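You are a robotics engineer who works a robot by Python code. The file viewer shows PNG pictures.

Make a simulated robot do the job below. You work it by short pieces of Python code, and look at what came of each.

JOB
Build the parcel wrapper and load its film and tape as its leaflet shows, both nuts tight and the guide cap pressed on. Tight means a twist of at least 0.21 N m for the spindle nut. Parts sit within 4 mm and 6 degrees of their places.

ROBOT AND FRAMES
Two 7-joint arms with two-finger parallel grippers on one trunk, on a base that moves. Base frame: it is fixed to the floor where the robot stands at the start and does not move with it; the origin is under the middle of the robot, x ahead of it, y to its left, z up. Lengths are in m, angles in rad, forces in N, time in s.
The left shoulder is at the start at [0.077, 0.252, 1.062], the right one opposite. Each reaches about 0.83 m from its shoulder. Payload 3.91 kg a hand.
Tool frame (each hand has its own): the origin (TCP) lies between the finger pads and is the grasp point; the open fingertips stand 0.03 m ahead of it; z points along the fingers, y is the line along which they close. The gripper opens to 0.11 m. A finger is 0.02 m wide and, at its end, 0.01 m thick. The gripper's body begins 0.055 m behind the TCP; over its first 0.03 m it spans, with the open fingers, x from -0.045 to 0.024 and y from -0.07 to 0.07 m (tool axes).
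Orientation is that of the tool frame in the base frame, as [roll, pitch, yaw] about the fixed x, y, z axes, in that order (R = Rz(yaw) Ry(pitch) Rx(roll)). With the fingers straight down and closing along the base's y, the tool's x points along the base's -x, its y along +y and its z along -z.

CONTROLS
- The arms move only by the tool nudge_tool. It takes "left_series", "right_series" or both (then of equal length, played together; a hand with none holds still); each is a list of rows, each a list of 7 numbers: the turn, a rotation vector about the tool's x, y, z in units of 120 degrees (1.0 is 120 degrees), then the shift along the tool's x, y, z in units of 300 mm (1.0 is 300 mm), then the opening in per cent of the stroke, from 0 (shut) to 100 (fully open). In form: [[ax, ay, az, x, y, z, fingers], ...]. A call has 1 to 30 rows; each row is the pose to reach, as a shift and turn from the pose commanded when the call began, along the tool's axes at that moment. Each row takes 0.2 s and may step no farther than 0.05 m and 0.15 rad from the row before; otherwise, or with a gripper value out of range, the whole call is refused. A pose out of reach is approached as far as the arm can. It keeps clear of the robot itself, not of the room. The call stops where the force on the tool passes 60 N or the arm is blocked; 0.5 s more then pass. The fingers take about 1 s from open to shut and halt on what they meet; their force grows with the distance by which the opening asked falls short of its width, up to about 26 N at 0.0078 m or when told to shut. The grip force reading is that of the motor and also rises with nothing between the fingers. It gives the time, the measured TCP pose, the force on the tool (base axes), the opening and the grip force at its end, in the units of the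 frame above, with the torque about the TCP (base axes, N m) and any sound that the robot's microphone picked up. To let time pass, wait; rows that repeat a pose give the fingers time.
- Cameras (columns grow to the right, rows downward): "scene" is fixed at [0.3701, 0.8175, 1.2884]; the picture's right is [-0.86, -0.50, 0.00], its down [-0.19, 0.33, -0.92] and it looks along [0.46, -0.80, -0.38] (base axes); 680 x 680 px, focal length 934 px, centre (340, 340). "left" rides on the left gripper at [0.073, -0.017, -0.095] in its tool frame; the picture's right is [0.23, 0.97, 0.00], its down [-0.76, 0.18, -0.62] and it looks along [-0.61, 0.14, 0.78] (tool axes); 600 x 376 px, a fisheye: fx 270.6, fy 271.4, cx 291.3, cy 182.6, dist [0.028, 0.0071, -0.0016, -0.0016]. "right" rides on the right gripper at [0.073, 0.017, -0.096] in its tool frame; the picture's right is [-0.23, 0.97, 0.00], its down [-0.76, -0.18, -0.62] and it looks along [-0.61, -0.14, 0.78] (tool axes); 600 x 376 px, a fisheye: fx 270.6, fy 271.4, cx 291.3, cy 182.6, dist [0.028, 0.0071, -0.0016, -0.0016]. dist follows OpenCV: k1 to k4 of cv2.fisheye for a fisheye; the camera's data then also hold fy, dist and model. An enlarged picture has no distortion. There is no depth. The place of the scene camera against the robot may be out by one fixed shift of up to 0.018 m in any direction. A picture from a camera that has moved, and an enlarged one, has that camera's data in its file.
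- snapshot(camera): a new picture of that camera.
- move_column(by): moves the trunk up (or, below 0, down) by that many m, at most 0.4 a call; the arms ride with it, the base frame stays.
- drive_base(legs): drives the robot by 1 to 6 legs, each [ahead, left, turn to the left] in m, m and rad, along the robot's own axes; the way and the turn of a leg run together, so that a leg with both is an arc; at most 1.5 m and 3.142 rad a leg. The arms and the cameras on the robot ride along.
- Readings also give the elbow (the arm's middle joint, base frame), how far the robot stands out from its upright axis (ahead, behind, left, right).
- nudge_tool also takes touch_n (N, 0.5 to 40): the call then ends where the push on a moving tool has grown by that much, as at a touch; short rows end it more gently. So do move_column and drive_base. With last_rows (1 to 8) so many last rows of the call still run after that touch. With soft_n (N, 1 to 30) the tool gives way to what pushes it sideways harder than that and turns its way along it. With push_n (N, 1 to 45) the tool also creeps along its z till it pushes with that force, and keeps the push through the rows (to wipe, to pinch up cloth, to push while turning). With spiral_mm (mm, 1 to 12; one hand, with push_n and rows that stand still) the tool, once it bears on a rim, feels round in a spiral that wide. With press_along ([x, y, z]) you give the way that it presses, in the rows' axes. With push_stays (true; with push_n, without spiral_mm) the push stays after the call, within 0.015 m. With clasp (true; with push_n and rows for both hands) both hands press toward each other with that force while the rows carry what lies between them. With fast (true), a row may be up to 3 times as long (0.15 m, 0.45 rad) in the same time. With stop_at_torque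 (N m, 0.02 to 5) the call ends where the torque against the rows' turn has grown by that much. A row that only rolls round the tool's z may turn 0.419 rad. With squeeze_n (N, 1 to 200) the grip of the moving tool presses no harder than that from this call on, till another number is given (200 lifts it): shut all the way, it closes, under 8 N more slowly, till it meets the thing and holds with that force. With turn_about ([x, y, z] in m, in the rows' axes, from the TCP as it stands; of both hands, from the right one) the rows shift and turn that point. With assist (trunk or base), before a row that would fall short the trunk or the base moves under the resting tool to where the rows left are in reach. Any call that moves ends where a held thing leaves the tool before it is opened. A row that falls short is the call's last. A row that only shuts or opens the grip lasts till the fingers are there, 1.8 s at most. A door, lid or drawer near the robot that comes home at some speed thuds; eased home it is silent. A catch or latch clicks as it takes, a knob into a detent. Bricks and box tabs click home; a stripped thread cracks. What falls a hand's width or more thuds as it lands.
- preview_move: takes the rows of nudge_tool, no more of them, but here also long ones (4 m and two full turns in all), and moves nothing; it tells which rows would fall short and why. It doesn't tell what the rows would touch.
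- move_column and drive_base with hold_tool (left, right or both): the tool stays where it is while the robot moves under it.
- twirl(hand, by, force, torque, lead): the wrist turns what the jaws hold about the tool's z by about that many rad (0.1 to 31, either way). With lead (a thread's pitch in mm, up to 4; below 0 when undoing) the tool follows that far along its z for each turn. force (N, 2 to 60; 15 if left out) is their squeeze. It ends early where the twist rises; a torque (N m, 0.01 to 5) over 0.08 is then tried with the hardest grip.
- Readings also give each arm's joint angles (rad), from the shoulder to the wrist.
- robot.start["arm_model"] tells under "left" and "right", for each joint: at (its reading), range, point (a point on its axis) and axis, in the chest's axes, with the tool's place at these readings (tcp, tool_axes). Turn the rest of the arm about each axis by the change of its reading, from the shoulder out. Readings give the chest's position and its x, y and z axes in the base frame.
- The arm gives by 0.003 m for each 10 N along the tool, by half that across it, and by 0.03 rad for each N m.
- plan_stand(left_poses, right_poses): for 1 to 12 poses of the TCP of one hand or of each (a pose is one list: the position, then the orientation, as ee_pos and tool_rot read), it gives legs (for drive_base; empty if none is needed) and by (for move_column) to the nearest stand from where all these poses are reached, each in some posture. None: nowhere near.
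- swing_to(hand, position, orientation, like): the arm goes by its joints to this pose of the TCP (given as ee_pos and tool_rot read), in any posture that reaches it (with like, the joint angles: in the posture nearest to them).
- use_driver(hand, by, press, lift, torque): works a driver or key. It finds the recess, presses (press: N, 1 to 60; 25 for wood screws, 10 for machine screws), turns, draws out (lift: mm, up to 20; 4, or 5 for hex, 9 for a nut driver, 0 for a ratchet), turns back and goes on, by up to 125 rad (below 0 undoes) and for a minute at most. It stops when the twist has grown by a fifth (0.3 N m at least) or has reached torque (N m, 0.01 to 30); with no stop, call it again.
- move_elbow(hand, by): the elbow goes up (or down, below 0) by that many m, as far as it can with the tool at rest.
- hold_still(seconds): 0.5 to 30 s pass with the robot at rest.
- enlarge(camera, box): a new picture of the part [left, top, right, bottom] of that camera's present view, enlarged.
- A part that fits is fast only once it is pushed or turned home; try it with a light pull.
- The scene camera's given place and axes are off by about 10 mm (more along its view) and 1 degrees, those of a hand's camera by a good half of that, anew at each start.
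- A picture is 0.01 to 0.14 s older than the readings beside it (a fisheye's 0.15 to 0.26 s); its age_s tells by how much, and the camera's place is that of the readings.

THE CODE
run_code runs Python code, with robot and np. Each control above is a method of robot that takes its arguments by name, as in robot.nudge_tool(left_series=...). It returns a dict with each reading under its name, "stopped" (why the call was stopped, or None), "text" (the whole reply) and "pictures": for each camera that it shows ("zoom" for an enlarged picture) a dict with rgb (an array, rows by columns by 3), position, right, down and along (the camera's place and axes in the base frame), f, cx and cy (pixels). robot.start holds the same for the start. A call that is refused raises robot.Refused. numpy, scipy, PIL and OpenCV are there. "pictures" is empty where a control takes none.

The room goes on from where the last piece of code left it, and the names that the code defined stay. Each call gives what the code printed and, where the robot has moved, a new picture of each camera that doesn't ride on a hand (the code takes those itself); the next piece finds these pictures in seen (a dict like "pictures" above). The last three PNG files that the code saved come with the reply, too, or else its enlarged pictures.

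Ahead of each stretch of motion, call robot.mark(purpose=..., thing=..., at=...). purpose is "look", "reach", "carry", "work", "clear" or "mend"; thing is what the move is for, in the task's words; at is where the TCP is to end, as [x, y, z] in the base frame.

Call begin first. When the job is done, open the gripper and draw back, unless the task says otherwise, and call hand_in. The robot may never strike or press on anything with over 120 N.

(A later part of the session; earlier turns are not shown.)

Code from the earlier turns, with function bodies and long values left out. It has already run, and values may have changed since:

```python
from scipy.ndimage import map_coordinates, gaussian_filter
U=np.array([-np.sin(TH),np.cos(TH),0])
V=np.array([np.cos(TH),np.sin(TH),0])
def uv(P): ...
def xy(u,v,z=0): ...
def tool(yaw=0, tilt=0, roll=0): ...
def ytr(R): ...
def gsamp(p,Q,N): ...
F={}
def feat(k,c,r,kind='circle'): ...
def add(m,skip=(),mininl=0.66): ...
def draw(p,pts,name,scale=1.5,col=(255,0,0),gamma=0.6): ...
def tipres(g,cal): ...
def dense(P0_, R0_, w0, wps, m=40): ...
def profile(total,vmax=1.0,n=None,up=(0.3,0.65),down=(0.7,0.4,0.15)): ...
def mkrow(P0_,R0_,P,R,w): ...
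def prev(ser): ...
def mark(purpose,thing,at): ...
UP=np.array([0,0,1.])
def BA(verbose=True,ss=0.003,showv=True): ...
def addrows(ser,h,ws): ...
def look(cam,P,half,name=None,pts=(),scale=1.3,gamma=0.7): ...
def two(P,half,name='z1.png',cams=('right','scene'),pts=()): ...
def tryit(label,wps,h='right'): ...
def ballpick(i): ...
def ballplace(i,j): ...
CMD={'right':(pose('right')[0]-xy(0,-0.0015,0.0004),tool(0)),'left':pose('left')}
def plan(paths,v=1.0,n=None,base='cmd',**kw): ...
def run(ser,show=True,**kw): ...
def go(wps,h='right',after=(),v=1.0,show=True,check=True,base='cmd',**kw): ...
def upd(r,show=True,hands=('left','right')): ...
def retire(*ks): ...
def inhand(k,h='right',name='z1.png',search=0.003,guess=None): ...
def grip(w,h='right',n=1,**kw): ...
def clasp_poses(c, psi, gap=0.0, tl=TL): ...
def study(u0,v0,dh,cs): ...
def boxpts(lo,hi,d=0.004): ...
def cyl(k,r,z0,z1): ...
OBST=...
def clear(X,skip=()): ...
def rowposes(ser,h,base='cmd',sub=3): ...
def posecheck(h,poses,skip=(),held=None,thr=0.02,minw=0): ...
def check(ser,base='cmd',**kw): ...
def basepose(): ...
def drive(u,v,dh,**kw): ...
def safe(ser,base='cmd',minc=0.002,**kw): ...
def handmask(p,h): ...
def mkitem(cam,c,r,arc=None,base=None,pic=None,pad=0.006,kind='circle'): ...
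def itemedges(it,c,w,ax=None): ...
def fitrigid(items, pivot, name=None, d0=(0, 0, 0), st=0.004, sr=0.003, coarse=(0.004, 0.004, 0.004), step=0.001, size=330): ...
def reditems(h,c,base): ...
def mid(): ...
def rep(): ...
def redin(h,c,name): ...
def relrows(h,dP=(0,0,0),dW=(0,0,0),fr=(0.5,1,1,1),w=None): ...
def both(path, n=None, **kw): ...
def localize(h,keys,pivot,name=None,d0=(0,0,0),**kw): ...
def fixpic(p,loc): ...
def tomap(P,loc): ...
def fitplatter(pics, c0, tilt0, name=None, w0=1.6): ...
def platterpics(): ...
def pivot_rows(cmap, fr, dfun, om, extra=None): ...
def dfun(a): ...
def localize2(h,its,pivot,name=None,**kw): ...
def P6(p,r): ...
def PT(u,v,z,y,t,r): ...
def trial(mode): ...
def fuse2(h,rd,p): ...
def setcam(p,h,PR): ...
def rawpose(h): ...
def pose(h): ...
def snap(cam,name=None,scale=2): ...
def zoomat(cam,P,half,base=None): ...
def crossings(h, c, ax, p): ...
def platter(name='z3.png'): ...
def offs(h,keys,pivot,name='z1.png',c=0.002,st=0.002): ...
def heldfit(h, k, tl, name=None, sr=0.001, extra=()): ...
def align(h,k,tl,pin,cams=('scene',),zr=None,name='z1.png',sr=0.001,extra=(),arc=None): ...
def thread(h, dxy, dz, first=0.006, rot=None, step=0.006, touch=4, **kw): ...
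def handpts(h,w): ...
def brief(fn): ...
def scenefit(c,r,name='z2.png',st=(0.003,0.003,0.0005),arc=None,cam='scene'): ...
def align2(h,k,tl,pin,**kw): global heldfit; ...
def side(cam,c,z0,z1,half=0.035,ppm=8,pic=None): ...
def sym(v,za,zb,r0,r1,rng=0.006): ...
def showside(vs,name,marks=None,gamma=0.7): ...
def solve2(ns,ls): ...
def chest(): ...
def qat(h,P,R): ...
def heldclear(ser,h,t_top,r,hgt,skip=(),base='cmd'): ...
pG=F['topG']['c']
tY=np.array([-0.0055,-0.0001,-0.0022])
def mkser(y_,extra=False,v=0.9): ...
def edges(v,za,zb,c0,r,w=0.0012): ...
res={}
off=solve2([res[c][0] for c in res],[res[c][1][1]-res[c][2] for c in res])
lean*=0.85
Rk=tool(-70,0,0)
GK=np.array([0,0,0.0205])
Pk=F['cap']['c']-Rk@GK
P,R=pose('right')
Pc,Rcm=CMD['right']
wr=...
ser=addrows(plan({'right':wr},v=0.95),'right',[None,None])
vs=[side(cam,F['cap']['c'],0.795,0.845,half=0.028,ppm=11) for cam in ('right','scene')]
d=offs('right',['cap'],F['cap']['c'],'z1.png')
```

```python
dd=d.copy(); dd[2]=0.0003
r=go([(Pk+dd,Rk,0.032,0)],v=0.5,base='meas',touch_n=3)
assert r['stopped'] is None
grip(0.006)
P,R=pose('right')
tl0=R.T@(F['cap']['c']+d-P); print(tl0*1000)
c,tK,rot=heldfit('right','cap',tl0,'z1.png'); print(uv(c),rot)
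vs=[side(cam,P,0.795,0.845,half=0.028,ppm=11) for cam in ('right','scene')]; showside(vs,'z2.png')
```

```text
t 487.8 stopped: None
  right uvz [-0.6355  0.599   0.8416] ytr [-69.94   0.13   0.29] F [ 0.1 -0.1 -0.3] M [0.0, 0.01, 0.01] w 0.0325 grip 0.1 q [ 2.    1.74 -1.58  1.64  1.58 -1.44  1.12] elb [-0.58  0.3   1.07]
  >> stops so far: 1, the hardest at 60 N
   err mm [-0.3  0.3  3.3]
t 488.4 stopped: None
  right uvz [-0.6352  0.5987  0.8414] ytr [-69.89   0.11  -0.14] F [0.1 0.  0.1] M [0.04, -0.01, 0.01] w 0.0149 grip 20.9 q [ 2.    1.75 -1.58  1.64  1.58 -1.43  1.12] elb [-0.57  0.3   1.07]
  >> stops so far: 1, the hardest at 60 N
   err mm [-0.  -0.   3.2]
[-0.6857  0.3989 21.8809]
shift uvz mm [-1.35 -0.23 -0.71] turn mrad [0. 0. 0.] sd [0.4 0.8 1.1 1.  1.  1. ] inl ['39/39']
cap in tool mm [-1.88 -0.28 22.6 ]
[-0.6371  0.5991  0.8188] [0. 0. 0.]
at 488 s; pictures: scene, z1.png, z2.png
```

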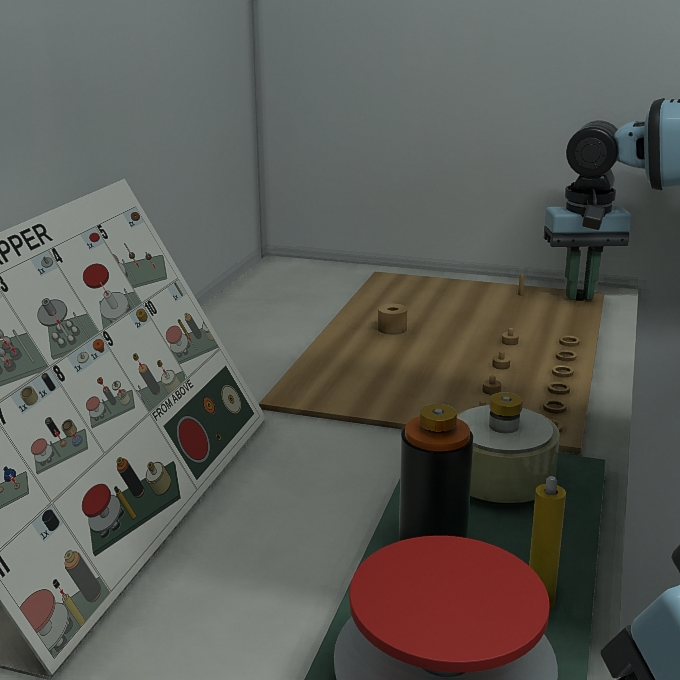

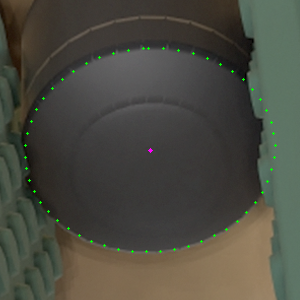

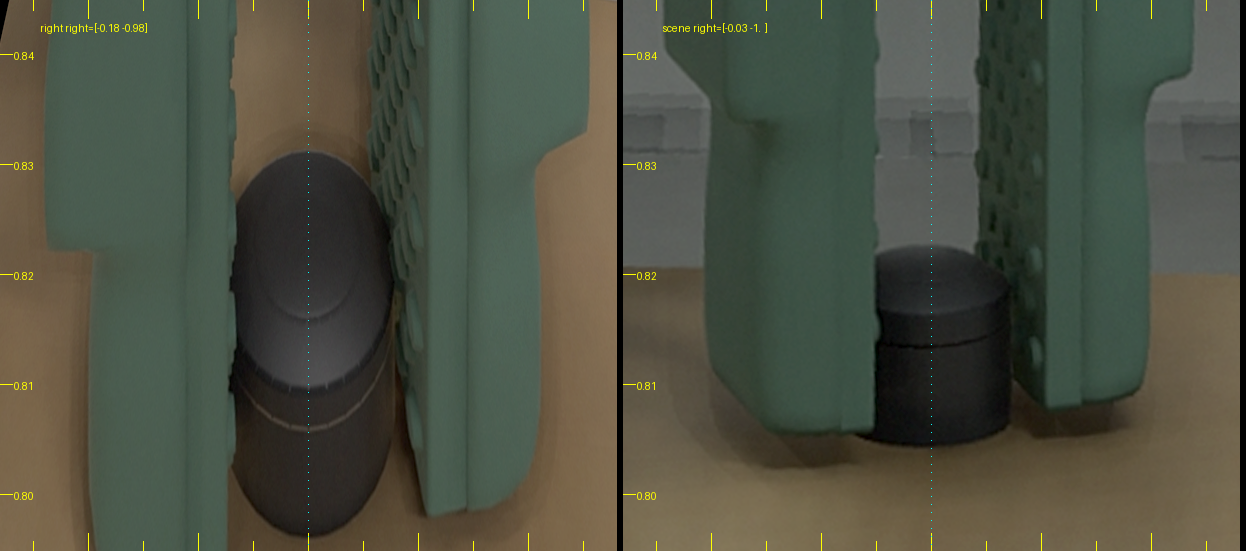

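```python
tK=np.array([-0.0012,-0.0002,0.022])
Pc,Rcm=CMD['right']
def mkser(y_,extra=False,v=0.95):
    Rp=tool(y_,0,0)
    Pp=np.r_[pG[:2],0.9248+0.009+0.0122]-Rp@tK+0.001*U
    wps=[(Pc+UP*0.05+U*0.003,None,None,0.03),(xy(-0.25,0.645,0.975),tool((y_-70)/2,0,0),None,0.12),(Pp+UP*0.012-U*0.06+V*0.005,Rp,None,0.04),(Pp,Rp,None,0)]
    if extra: wps+=[(Pp-UP*0.03,Rp,None,0)]
    return plan({'right':wps},v=v),Pp,Rp
ok=[]
for y_ in (45,55,65):
    s,Pp,Rp=mkser(y_,True,1.0); t=robot.preview_move(**s)['text']; print(y_,len(s['right_series']),t[:150])
    if 'every row' in t: ok.append(y_)
y_=55 if (55 in ok and 45 in ok) else ok[-1]
s,Pp,Rp=mkser(y_)
ser=addrows(s,'right',[None,None,None]); print(y_,len(ser['right_series']))
safe(ser,skip=('cap',),thr=0.03)
heldclear(ser,'right',tK,0.008,0.0122,skip=('cap',))
mark('carry','guide cap',Pp-UP*0.01)
run(ser)
del OBST['cap']
P,R=pose('right'); print(uv(P+R@tK))
vs=[side(cam,pG,0.895,0.97,half=0.025,ppm=12) for cam in ('right','scene')]; showside(vs,'z2.png')
```

```text
45 21 every row is in reach
55 22 every row is in reach
65 23 every row is in reach
55 25
right near: [('floor', 'finger', 1, '0/75'), ('pinG', 'finger', 13, '66/75'), ('yel', 'finger', 25, '66/75'), ('wall', 'wrist', 29, '0/75')]
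Traceback (most recent call last):
  File "code163", line 16, in <module>
    safe(ser,skip=('cap',),thr=0.03)
    ~~~~^^^^^^^^^^^^^^^^^^^^^^^^^^^^
  File "code58", line 6, in safe
    if d<minc: raise RuntimeError('too near: %.4f'%d)
               ^^^^^^^^^^^^^^^^^^^^^^^^^^^^^^^^^^^^^^
RuntimeError: too near: 0.0014
at 488 s; pictures: scene
```

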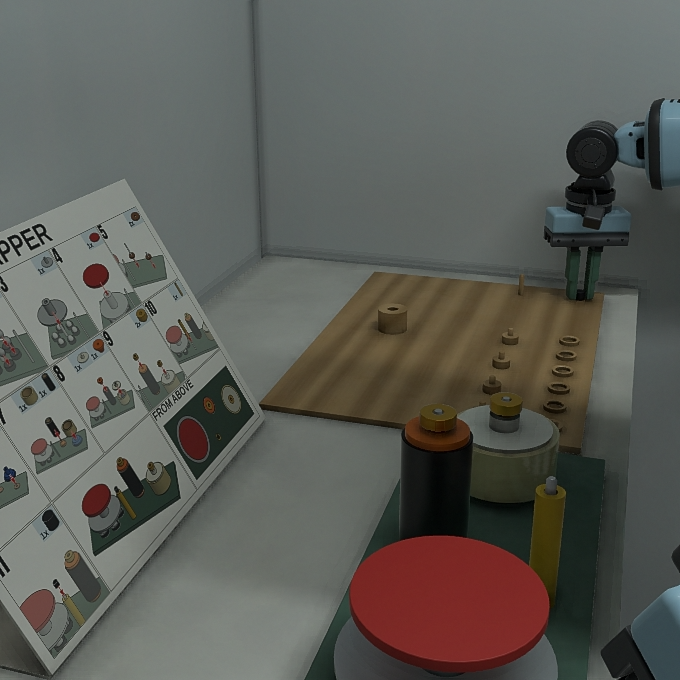

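```python
safe(ser,skip=('cap',),thr=0.03,minc=0.0)
heldclear(ser,'right',tK,0.008,0.0122,skip=('cap',))
mark('carry','guide cap',Pp-UP*0.01)
run(ser)
del OBST['cap']
P,R=pose('right'); print(uv(P+R@tK))
vs=[side(cam,pG,0.895,0.97,half=0.025,ppm=12) for cam in ('right','scene')]; showside(vs,'z2.png')
```

```text
right near: [('floor', 'finger', 1, '0/75'), ('pinG', 'finger', 13, '66/75'), ('yel', 'finger', 25, '66/75'), ('wall', 'wrist', 29, '0/75')]
held near: [('pinG', 9, (66, -11, 9)), ('yel', 21, (66, -18, 21))]
t 493.5 stopped: None
  right uvz [0.0963 0.5817 0.9653] ytr [55.06 -0.47  0.12] F [-0.4 -0.8  0.1] M [0.01, -0.01, 0.0] w 0.0149 grip 20.7 q [ 2.29 -0.03 -1.45  1.86  1.77 -1.64  0.94] elb [-0.2   0.65  1.13]
  >> stops so far: 1, the hardest at 60 N
   err mm [ 1.3  0.4 -2.7]
[0.097  0.5825 0.9433]
at 494 s; pictures: scene, z2.png
```

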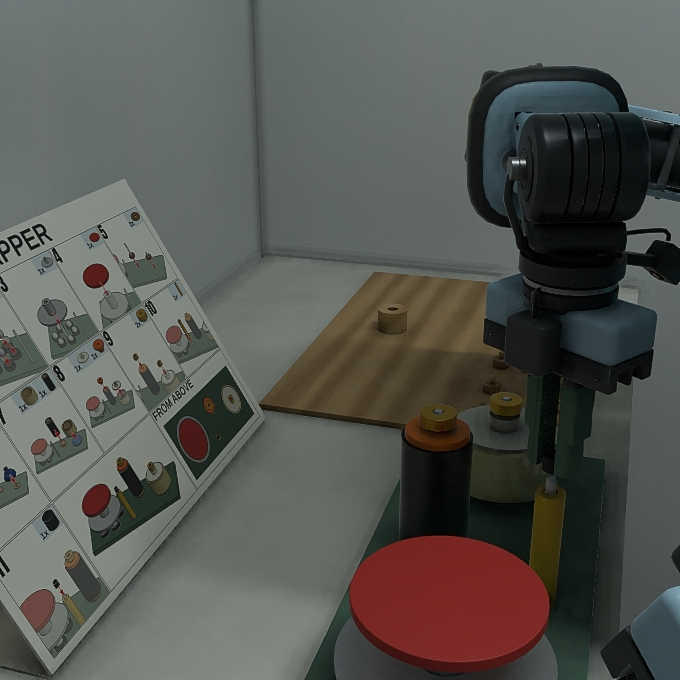

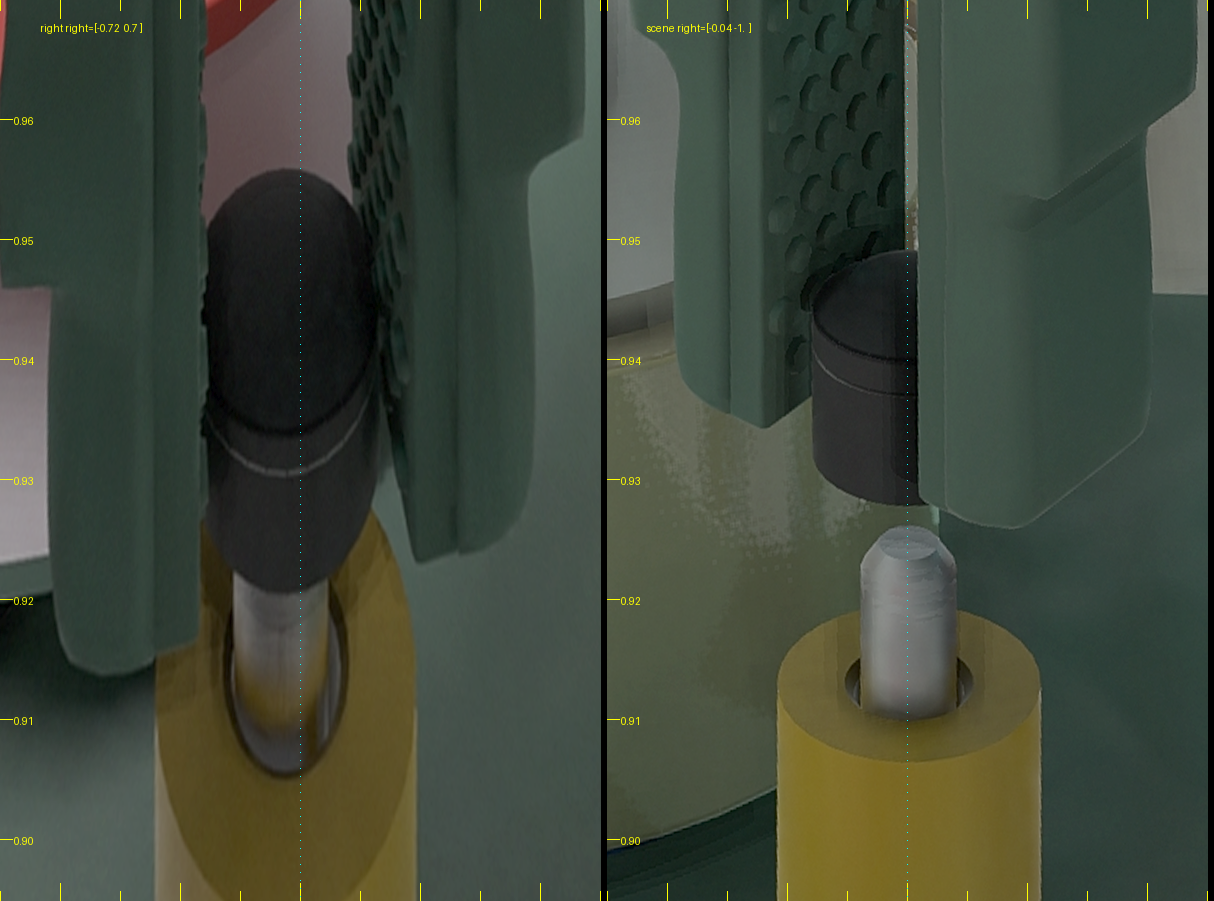

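```python
r=thread('right',0.0004*U-0.00017*V,-0.019,first=0.004,step=0.0015,touch=5)
P,R=pose('right'); print(uv(P+R@tK))
vs=[side(cam,pG,0.895,0.97,half=0.025,ppm=12) for cam in ('right','scene')]; showside(vs,'z2.png')
```

```text
t 497.2 stopped: stopped in row 15 (right hand): the force on the tool changed by as much as was asked; the commanded pose now lies on the row's line, as far along as the tool got
  right uvz [0.0955 0.5816 0.9509] ytr [55.01 -0.44  0.09] F [0.4 0.1 0.9] M [0.02, 0.03, 0.0] w 0.0149 grip 20.3 q [ 2.26 -0.03 -1.47  1.87  1.74 -1.63  0.94] elb [-0.2   0.65  1.12]
  >> stops so far: 1, the hardest at 60 N | stopped in row 15 (right hand): the force on the tool changed by as much as was asked; the commanded pose now lies on the row's line, as far along as the tool got
[0.0962 0.5824 0.9289]
at 497 s; pictures: scene, z2.png
```

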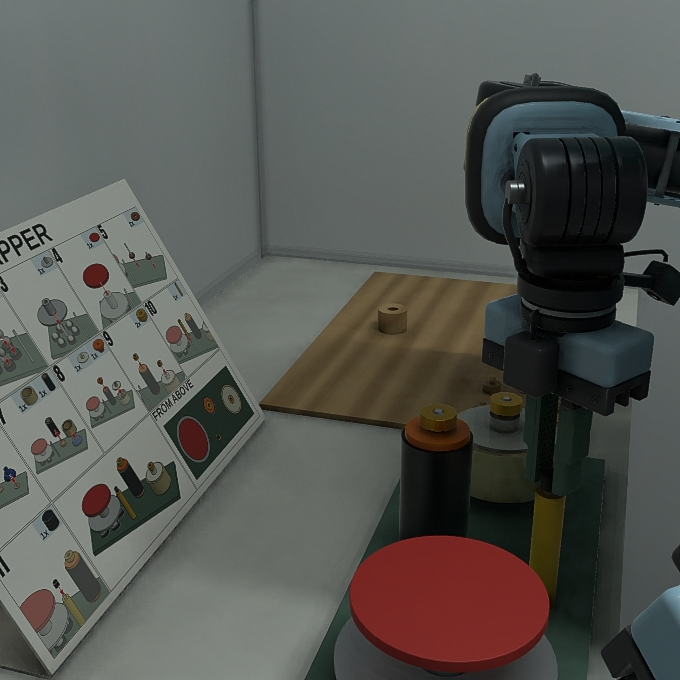

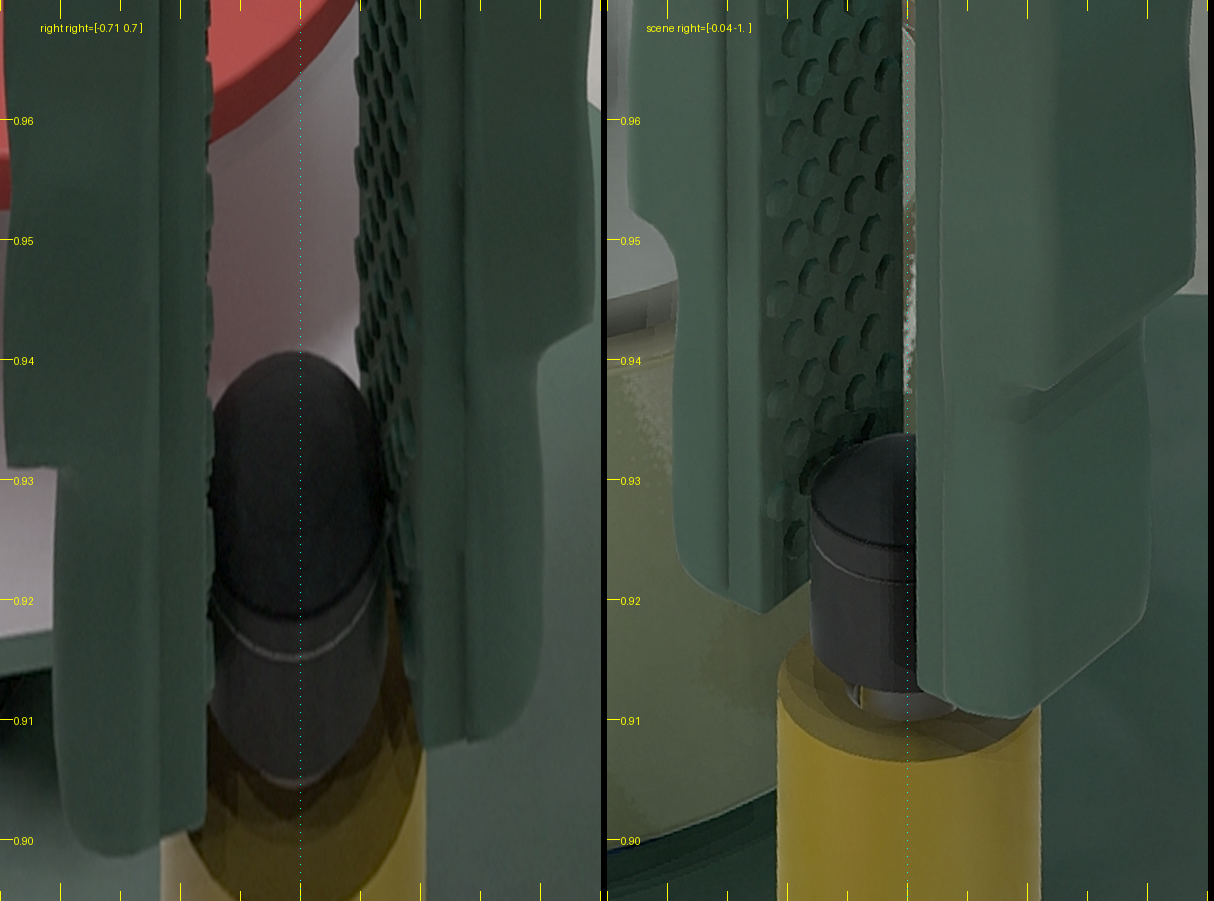

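```python
P0,R=pose('right')
mark('work','guide cap',P0-UP*0.002)
r=run({'right_series':[[0,0,0,0,0,0,0.0]]*9},push_n=20)
print('\n'.join(l for l in r['text'].split('\n') if not l.startswith('left')))
P,R=pose('right'); print(uv(P-P0)*1000)
vs=[side(cam,pG,0.895,0.97,half=0.025,ppm=12) for cam in ('right','scene')]; showside(vs,'z2.png')
```

```text
t 499.9 stopped: None
  right uvz [0.0962 0.5813 0.9436] ytr [55.03  0.06 -0.02] F [ 0.6 -0.2 19.6] M [-0.03, 0.01, 0.01] w 0.0149 grip 20.6 q [ 2.25 -0.02 -1.48  1.88  1.72 -1.61  0.95] elb [-0.2   0.65  1.12]
  >> heard: snap | stops so far: 1, the hardest at 60 N
   cmd reset; was off [ 0.7 -0.4 -7.3]
time_s: 499.9
right_ee_pos: [0.5468, 0.2205, 0.9434]
right_tool_rot: [-3.141, 0.0, -1.961]
right_ft_force: [-0.3, 0.5, 19.6]
right_mean force: [0.25, 0.61, 17.11]
right_moment: [-0.03, 0.01, 0.01]
right_width: 0.0149
right_finger_force: 20.6
right_joint angles: [2.248, -0.021, -1.482, 1.876, 1.716, -1.614, 0.948]
right_elbow: [0.6824, -0.0524, 1.118]
right joints allow a turn about the tool's z of: [2.094, -3.84]
trunk travel left (down, up): [-0.336, 0.179]
robot x, y, heading: [0.2449, 0.0646, 0.221]
stands out: [0.47, 0.31, 0.617, 0.308]
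chest position: [0.2977, 0.0768, 1.0832]
chest axes: [[0.8308, 0.1876, -0.524], [-0.2202, 0.9755, 0.0001], [0.5112, 0.1153, 0.8517]]
heard: snap
stops so far: 1, the hardest at 60 N
[ 0.7301 -0.3841 -7.302 ]
at 500 s; pictures: scene, z2.png
```

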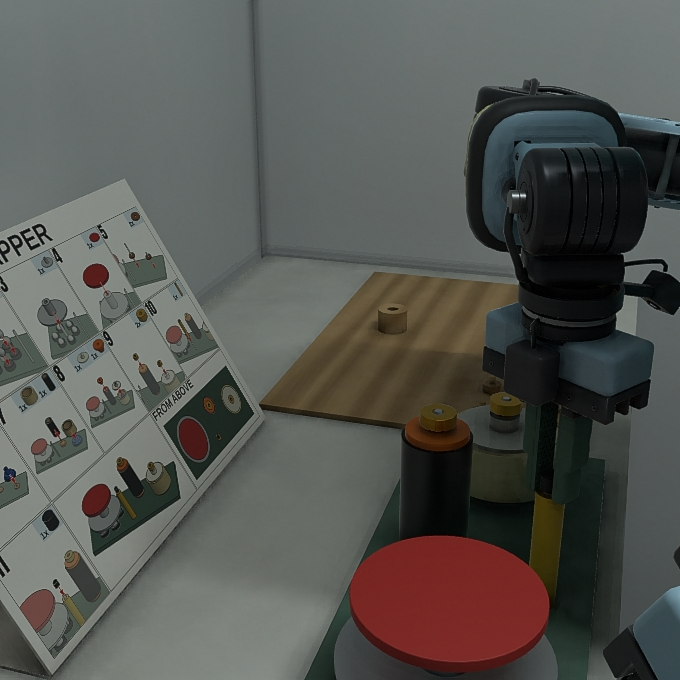

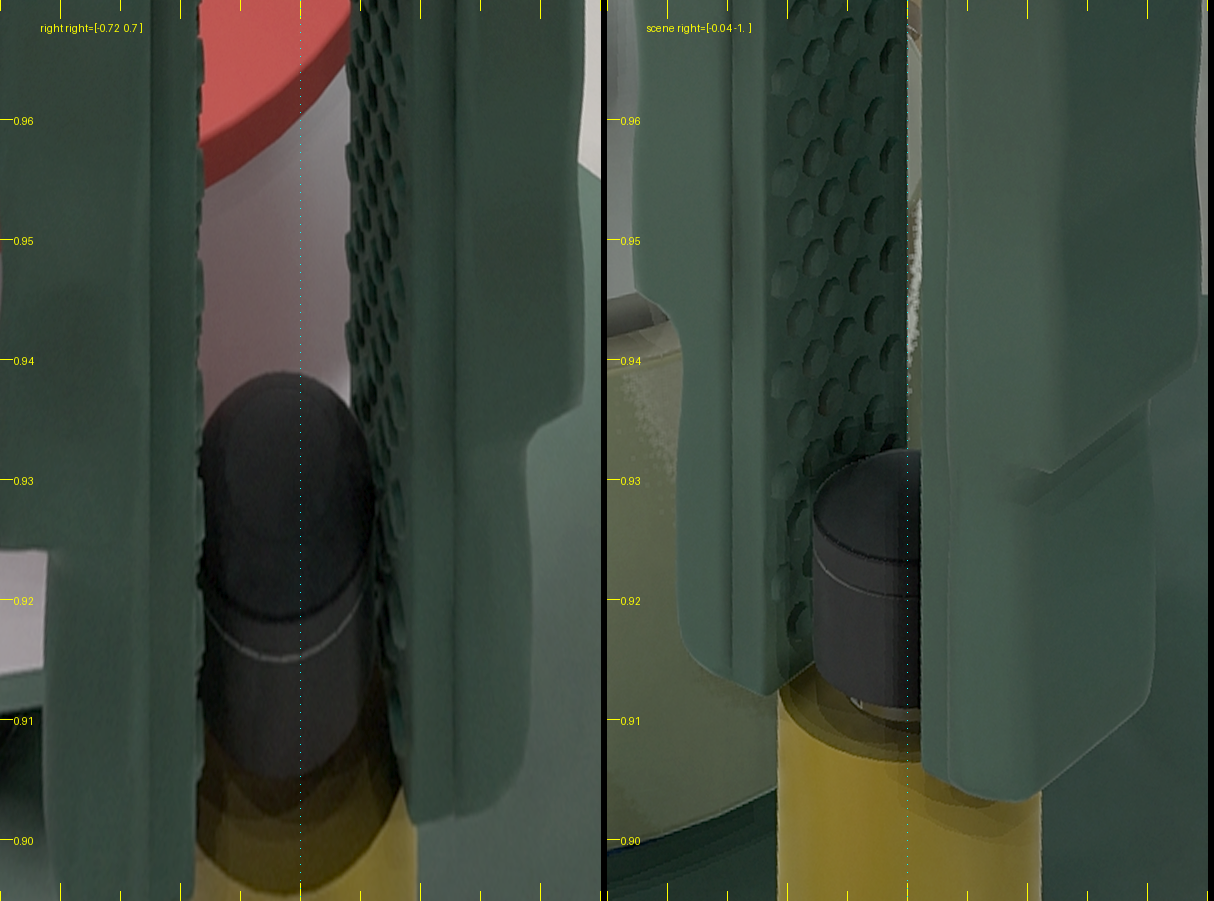

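```python
P0,R=pose('right')
mark('work','guide cap',P0+UP*0.001)
r=run({'right_series':[[0,0,0,0,0,0,0.0]]*6},push_n=3,press_along=[0,0,-1])
print('\n'.join(l for l in r['text'].split('\n') if 'force' in l or 'heard' in l or 'stop' in l))
P,R=pose('right'); print(uv(P-P0)*1000)
vs=[side(cam,pG,0.895,0.97,half=0.025,ppm=12) for cam in ('right','scene')]; showside(vs,'z2.png')
```

```text
t 501.4 stopped: None
  right uvz [0.0953 0.5818 0.9528] ytr [55.01 -0.37 -0.06] F [-1.1  0.6 -0.4] M [0.03, 0.01, 0.04] w 0.0149 grip 20.8 q [ 2.26 -0.02 -1.47  1.87  1.74 -1.63  0.95] elb [-0.2   0.66  1.12]
  >> heard: pop | stops so far: 1, the hardest at 60 N
   cmd reset; was off [-0.9  0.5  9.2]
left_ft_force: [-0.5, 0.4, -0.4]
left_mean force: [-0.3, -0.02, 0.23]
left_finger_force: 0.1
right_ft_force: [0.8, -0.9, -0.4]
right_mean force: [-0.22, 0.82, 2.33]
right_finger_force: 20.8
heard: pop
stops so far: 1, the hardest at 60 N
[-0.9244  0.5493  9.1691]
at 501 s; pictures: scene, z2.png
```

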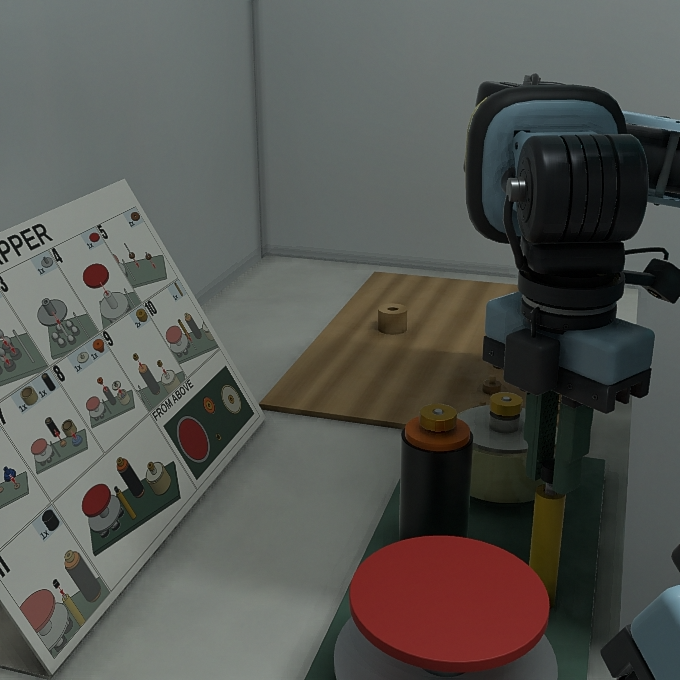

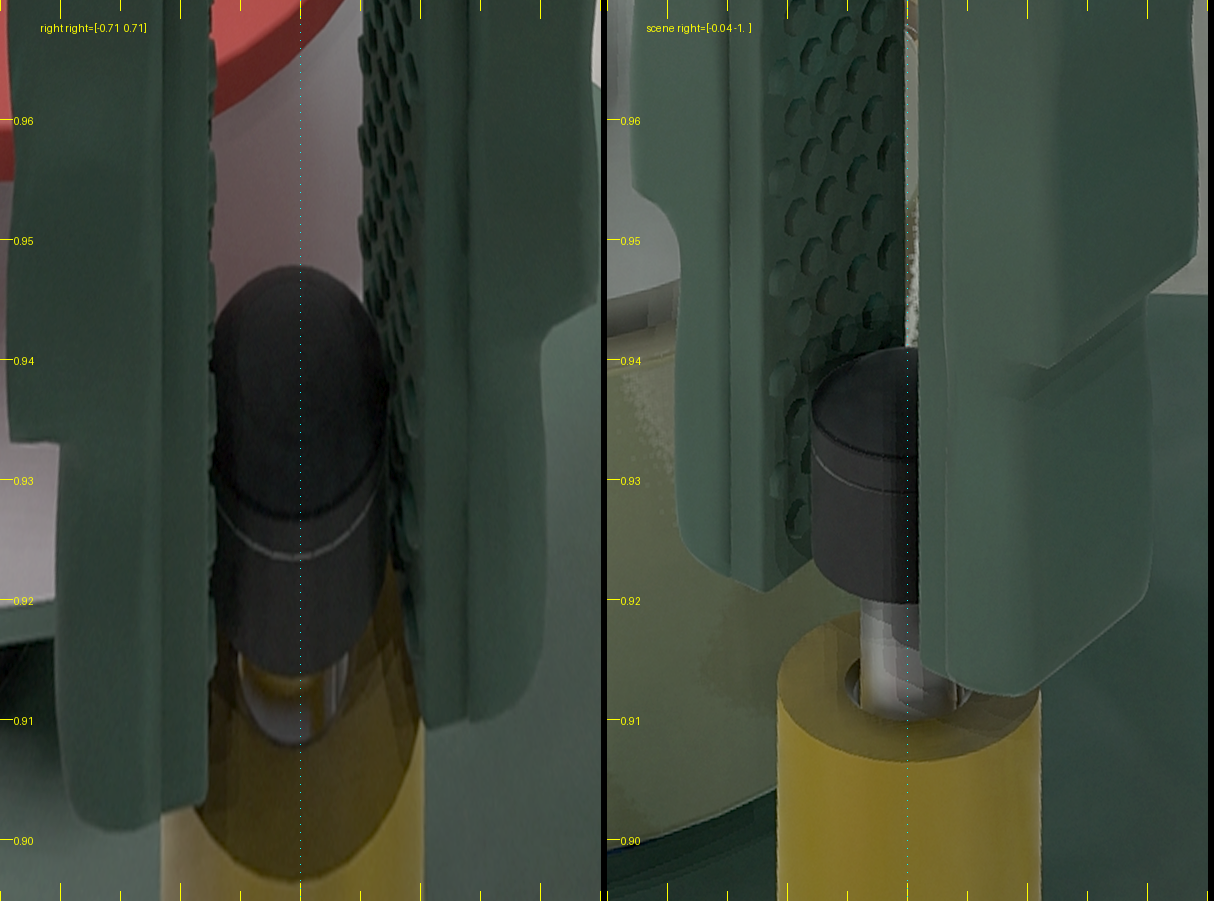

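```python
P0,R=pose('right')
mark('mend','guide cap',P0-UP*0.009)
run({'right_series':relrows('right',dP=UP*0.005,fr=(0.5,1,1))})
P1,R=pose('right')
vs=[side(cam,pG,0.895,0.97,half=0.025,ppm=12) for cam in ('right','scene')]; showside(vs,'z1.png')
```

```text
t 502.2 stopped: None
  right uvz [0.0959 0.5809 0.957 ] ytr [55.01 -0.35 -0.01] F [ 0.3  0.1 -0.4] M [0.02, 0.01, 0.01] w 0.0149 grip 20.1 q [ 2.26 -0.02 -1.46  1.87  1.74 -1.64  0.95] elb [-0.2   0.66  1.12]
  >> stops so far: 1, the hardest at 60 N
   err mm [ 0.6 -0.9 -0.7]
at 502 s; pictures: scene, z1.png
```

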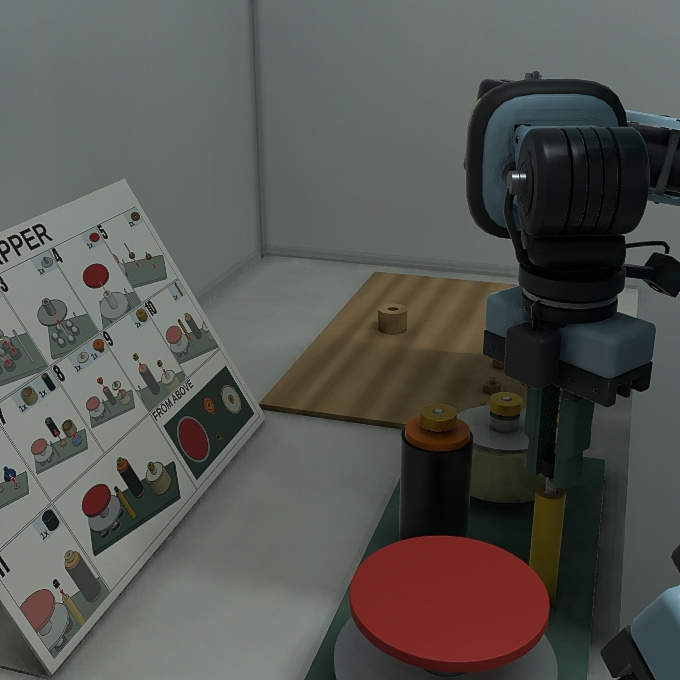

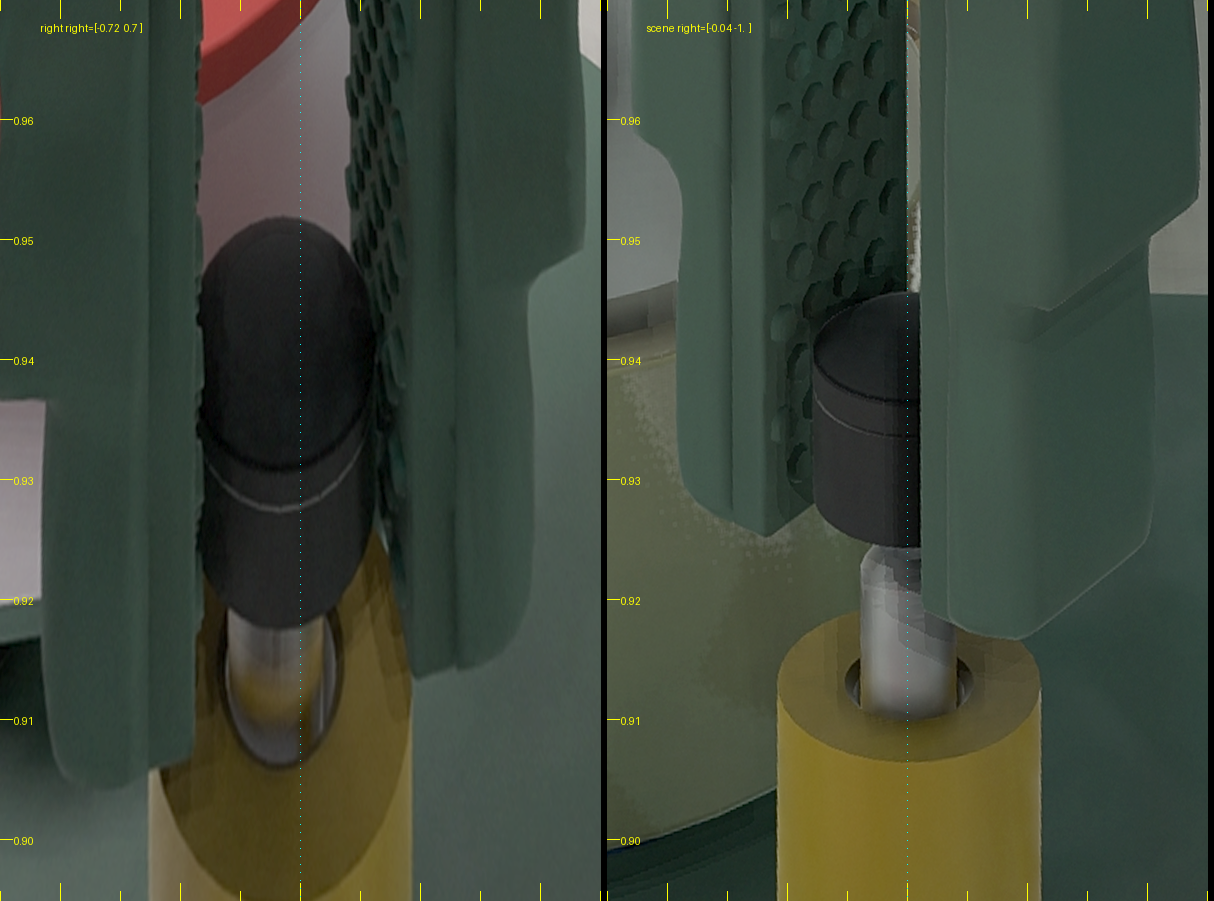

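```python
r=thread('right',0.0006*U,-0.021,first=0.003,step=0.001,touch=18)
print('\n'.join(l for l in r['text'].split('\n') if ('force' in l and 'left' not in l) or 'heard' in l))
P,R=pose('right'); print(uv(P))
vs=[side(cam,pG,0.895,0.97,half=0.025,ppm=12) for cam in ('right','scene')]; showside(vs,'z2.png')
```

```text
t 507.4 stopped: stopped in row 23 (right hand): the force on the tool changed by as much as was asked; the commanded pose now lies on the row's line, as far along as the tool got
  right uvz [0.096  0.58   0.9442] ytr [55.01 -0.34  0.01] F [ 0.3 -0.4  0.7] M [0.02, 0.0, 0.0] w 0.0149 grip 20.6 q [ 2.24 -0.02 -1.48  1.87  1.72 -1.62  0.95] elb [-0.2   0.66  1.11]
  >> stops so far: 1, the hardest at 60 N | stopped in row 23 (right hand): the force on the tool changed by as much as was asked; the commanded pose now lies on the row's line, as far along as the tool got
right_ft_force: [-0.5, 0.2, 0.7]
right_finger_force: 20.6
stopped in row 23 (right hand): the force on the tool changed by as much as was asked; the commanded pose now lies on the row's line, as far along as the tool got
[0.096  0.58   0.9442]
at 507 s; pictures: scene, z2.png
```

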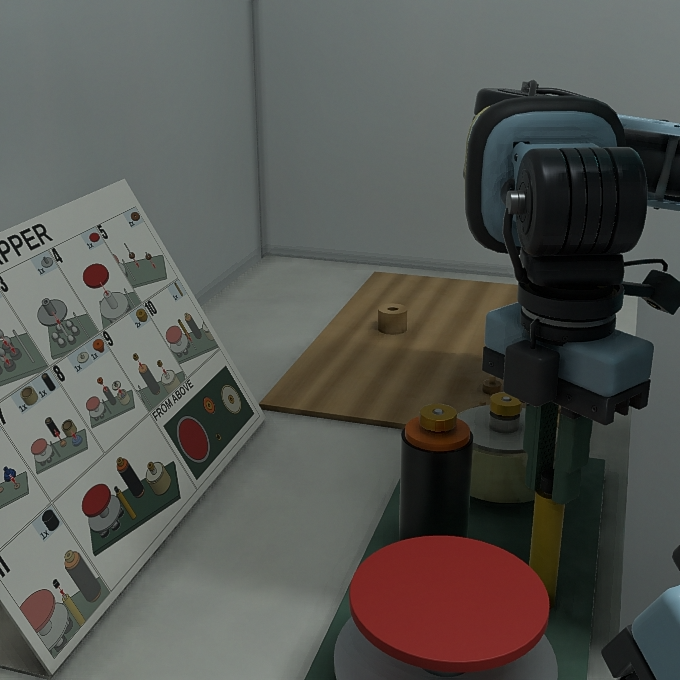

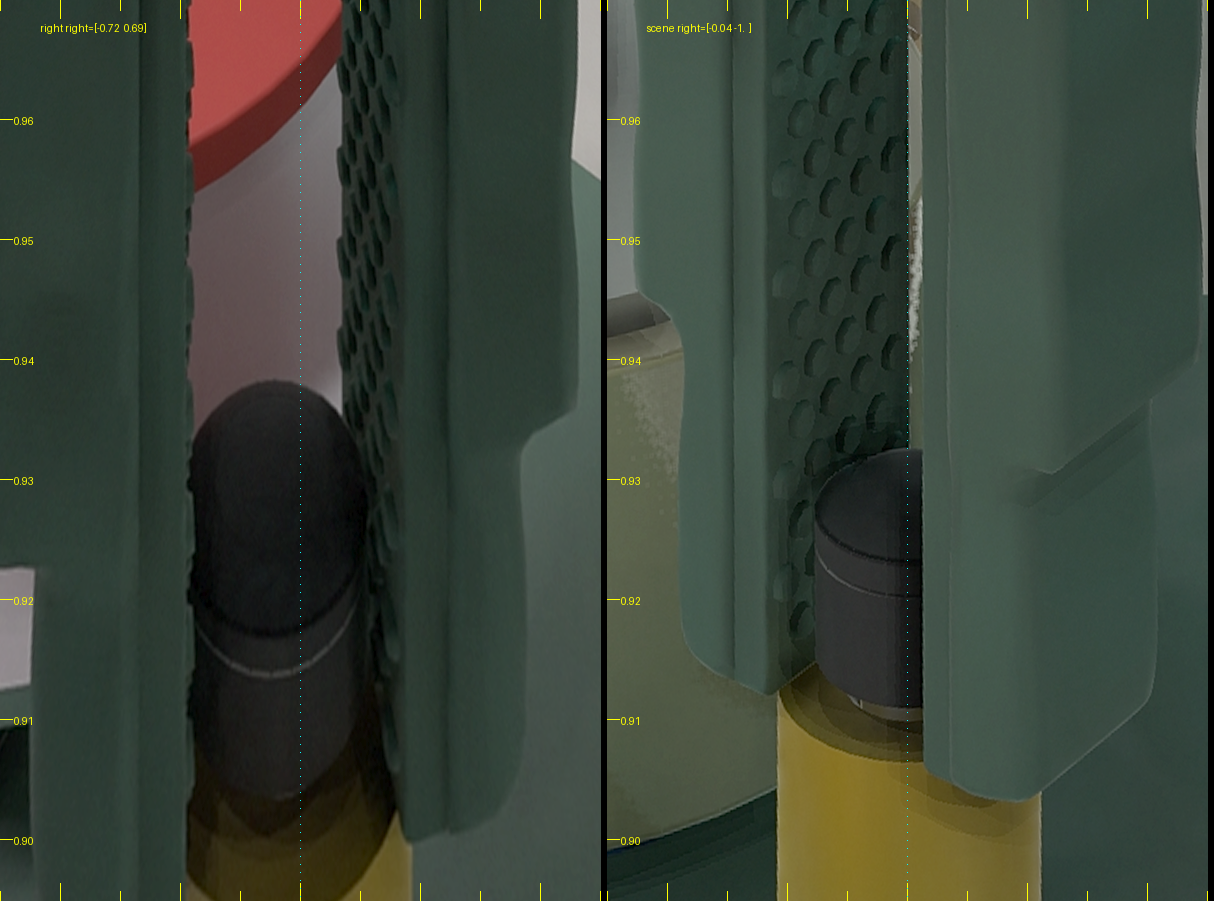

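```python
P0,R=pose('right')
mark('mend','guide cap',P0+UP*0.004)
w=0.021/0.0011
run({'right_series':[[0,0,0,0,0,0,w],[0,0,0,0,0,-0.0025/0.3,w],[0,0,0,0,0,-0.005/0.3,w],[0,0,0,0,0,-0.005/0.3,w],[0,0,0,0,0,-0.005/0.3,0]]})
vs=[side(cam,pG,0.895,0.97,half=0.025,ppm=12) for cam in ('right','scene')]; showside(vs,'z1.png')
mark('work','guide cap',P0+UP*0.004)
r=thread('right',np.zeros(3),-0.008,first=0.0015,step=0.0007,touch=18)
print('\n'.join(l for l in r['text'].split('\n') if ('force' in l and 'left' not in l) or 'heard' in l))
P,R=pose('right'); print(uv(P))
vs=[side(cam,pG,0.895,0.97,half=0.025,ppm=12) for cam in ('right','scene')]; showside(vs,'z2.png')
```

```text
t 509.1 stopped: None
  right uvz [0.0962 0.5818 0.9486] ytr [54.95 -0.31  0.  ] F [ 1.6 -2.3 -0.2] M [0.02, 0.0, -0.03] w 0.0149 grip 25.9 q [ 2.25 -0.03 -1.47  1.87  1.73 -1.63  0.95] elb [-0.2   0.66  1.12]
  >> heard: snap | stops so far: 1, the hardest at 60 N
   err mm [ 0.2  1.8 -0.7]
t 512.1 stopped: None
  right uvz [0.0956 0.5811 0.9483] ytr [54.78 -0.03 -0.09] F [ 2.7 -1.  17.6] M [0.01, 0.04, -0.04] w 0.0146 grip 25.9 q [ 2.25 -0.02 -1.47  1.87  1.72 -1.63  0.95] elb [-0.2   0.66  1.11]
  >> stops so far: 1, the hardest at 60 N
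   cmd reset; was off [-0.4  1.1  7.1]
right_ft_force: [-1.6, 2.4, 17.6]
right_finger_force: 25.9
[0.0956 0.5811 0.9483]
at 512 s; pictures: scene, z1.png, z2.png
```

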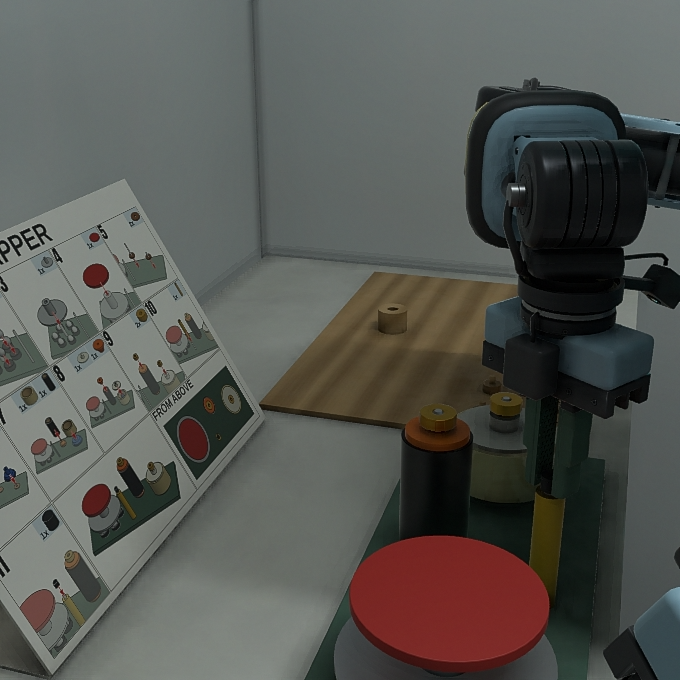

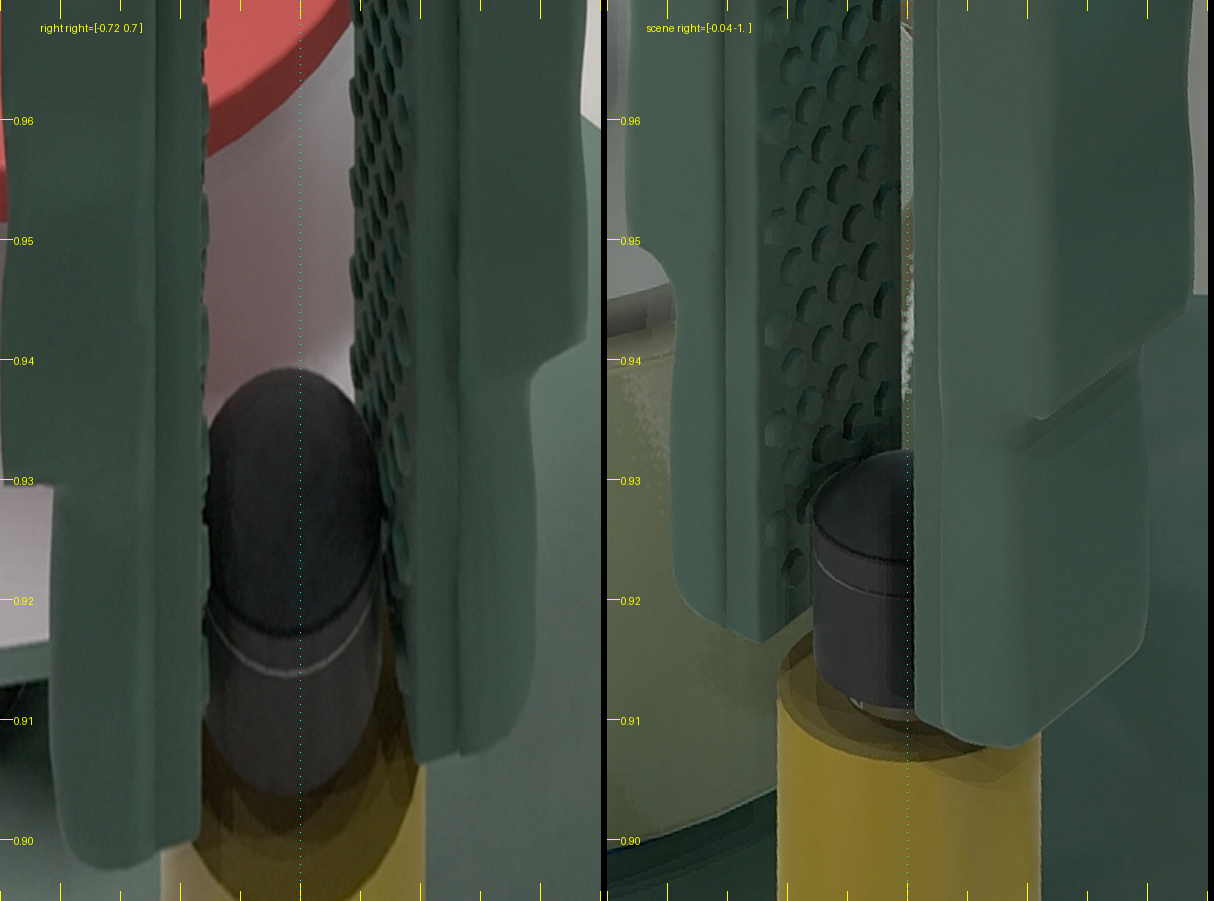

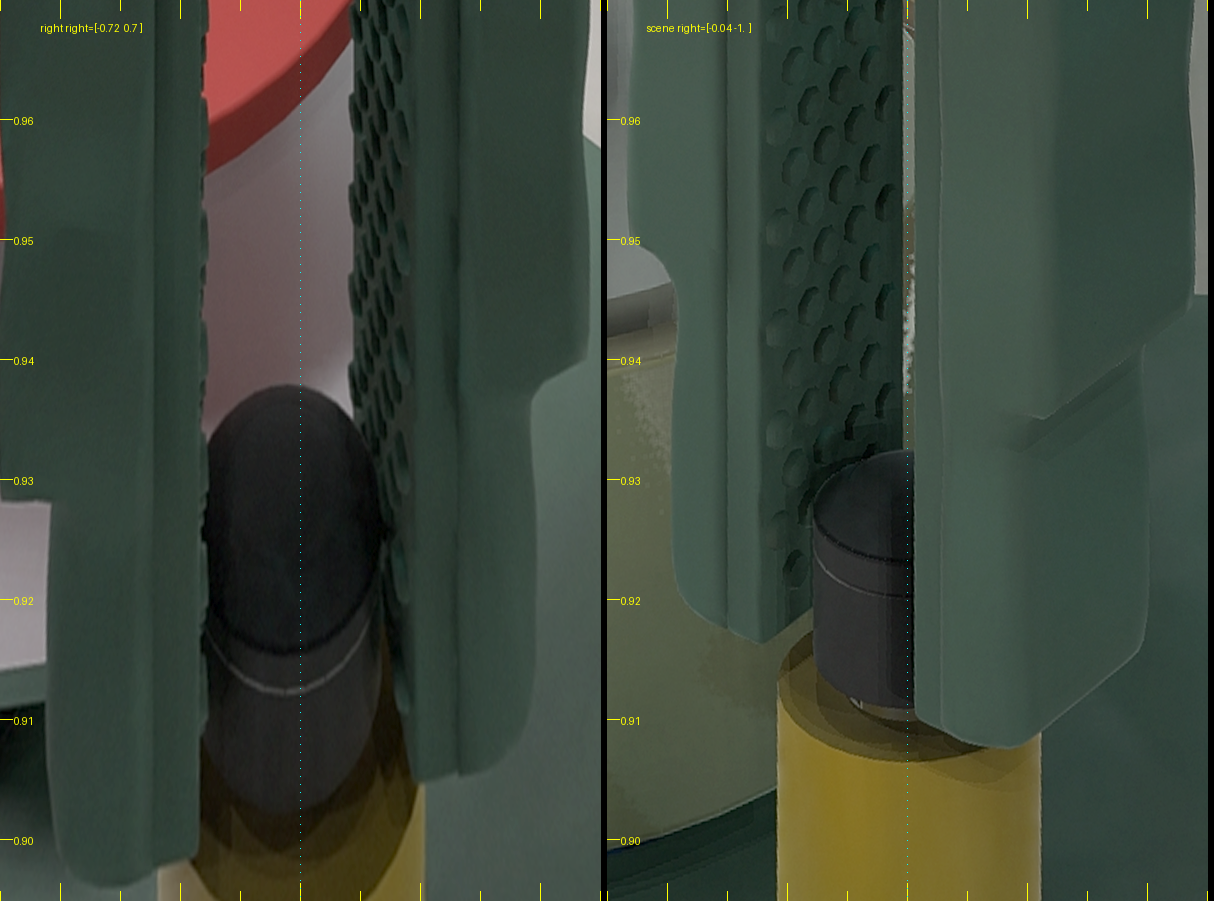

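```python
P0,R=pose('right')
mark('work','guide cap',P0)
r=robot.nudge_tool(right_series=[[0,0,0,0,0,-z/0.3,0] for z in (0.003,0.006,0.0078,0.0085,0.009,0.009,0.009,0.009)])
upd(r); CMD['right']=pose('right')
print('\n'.join(l for l in r['text'].split('\n') if ('force' in l and 'left' not in l) or 'heard' in l))
vs=[side(cam,pG,0.895,0.97,half=0.025,ppm=12) for cam in ('right','scene')]; showside(vs,'z2.png')
```

```text
t 513.8 stopped: None
  left uvz [0.4204 0.5087 1.0192] ytr [-49.79  30.15   0.27] F [-0.4 -0.6  0.3] M [0.0, 0.02, -0.01] w 0.0736 grip 0.0 q [ 2.26  2.13 -1.2   2.42  2.17 -1.49 -0.49] elb [0.56 0.17 1.06]
  right uvz [0.0956 0.5813 0.9479] ytr [54.87 -0.19 -0.03] F [ 3.7  1.  -2.2] M [0.13, 0.01, 0.02] w 0.0146 grip 25.9 q [ 2.25 -0.02 -1.47  1.87  1.72 -1.63  0.95] elb [-0.2   0.66  1.11]
  >> stops so far: 1, the hardest at 60 N
right_ft_force: [0.2, 3.8, -2.2]
right_mean force: [-0.56, 3.97, -2.07]
right_finger_force: 25.9
at 514 s; pictures: scene, z2.png
```

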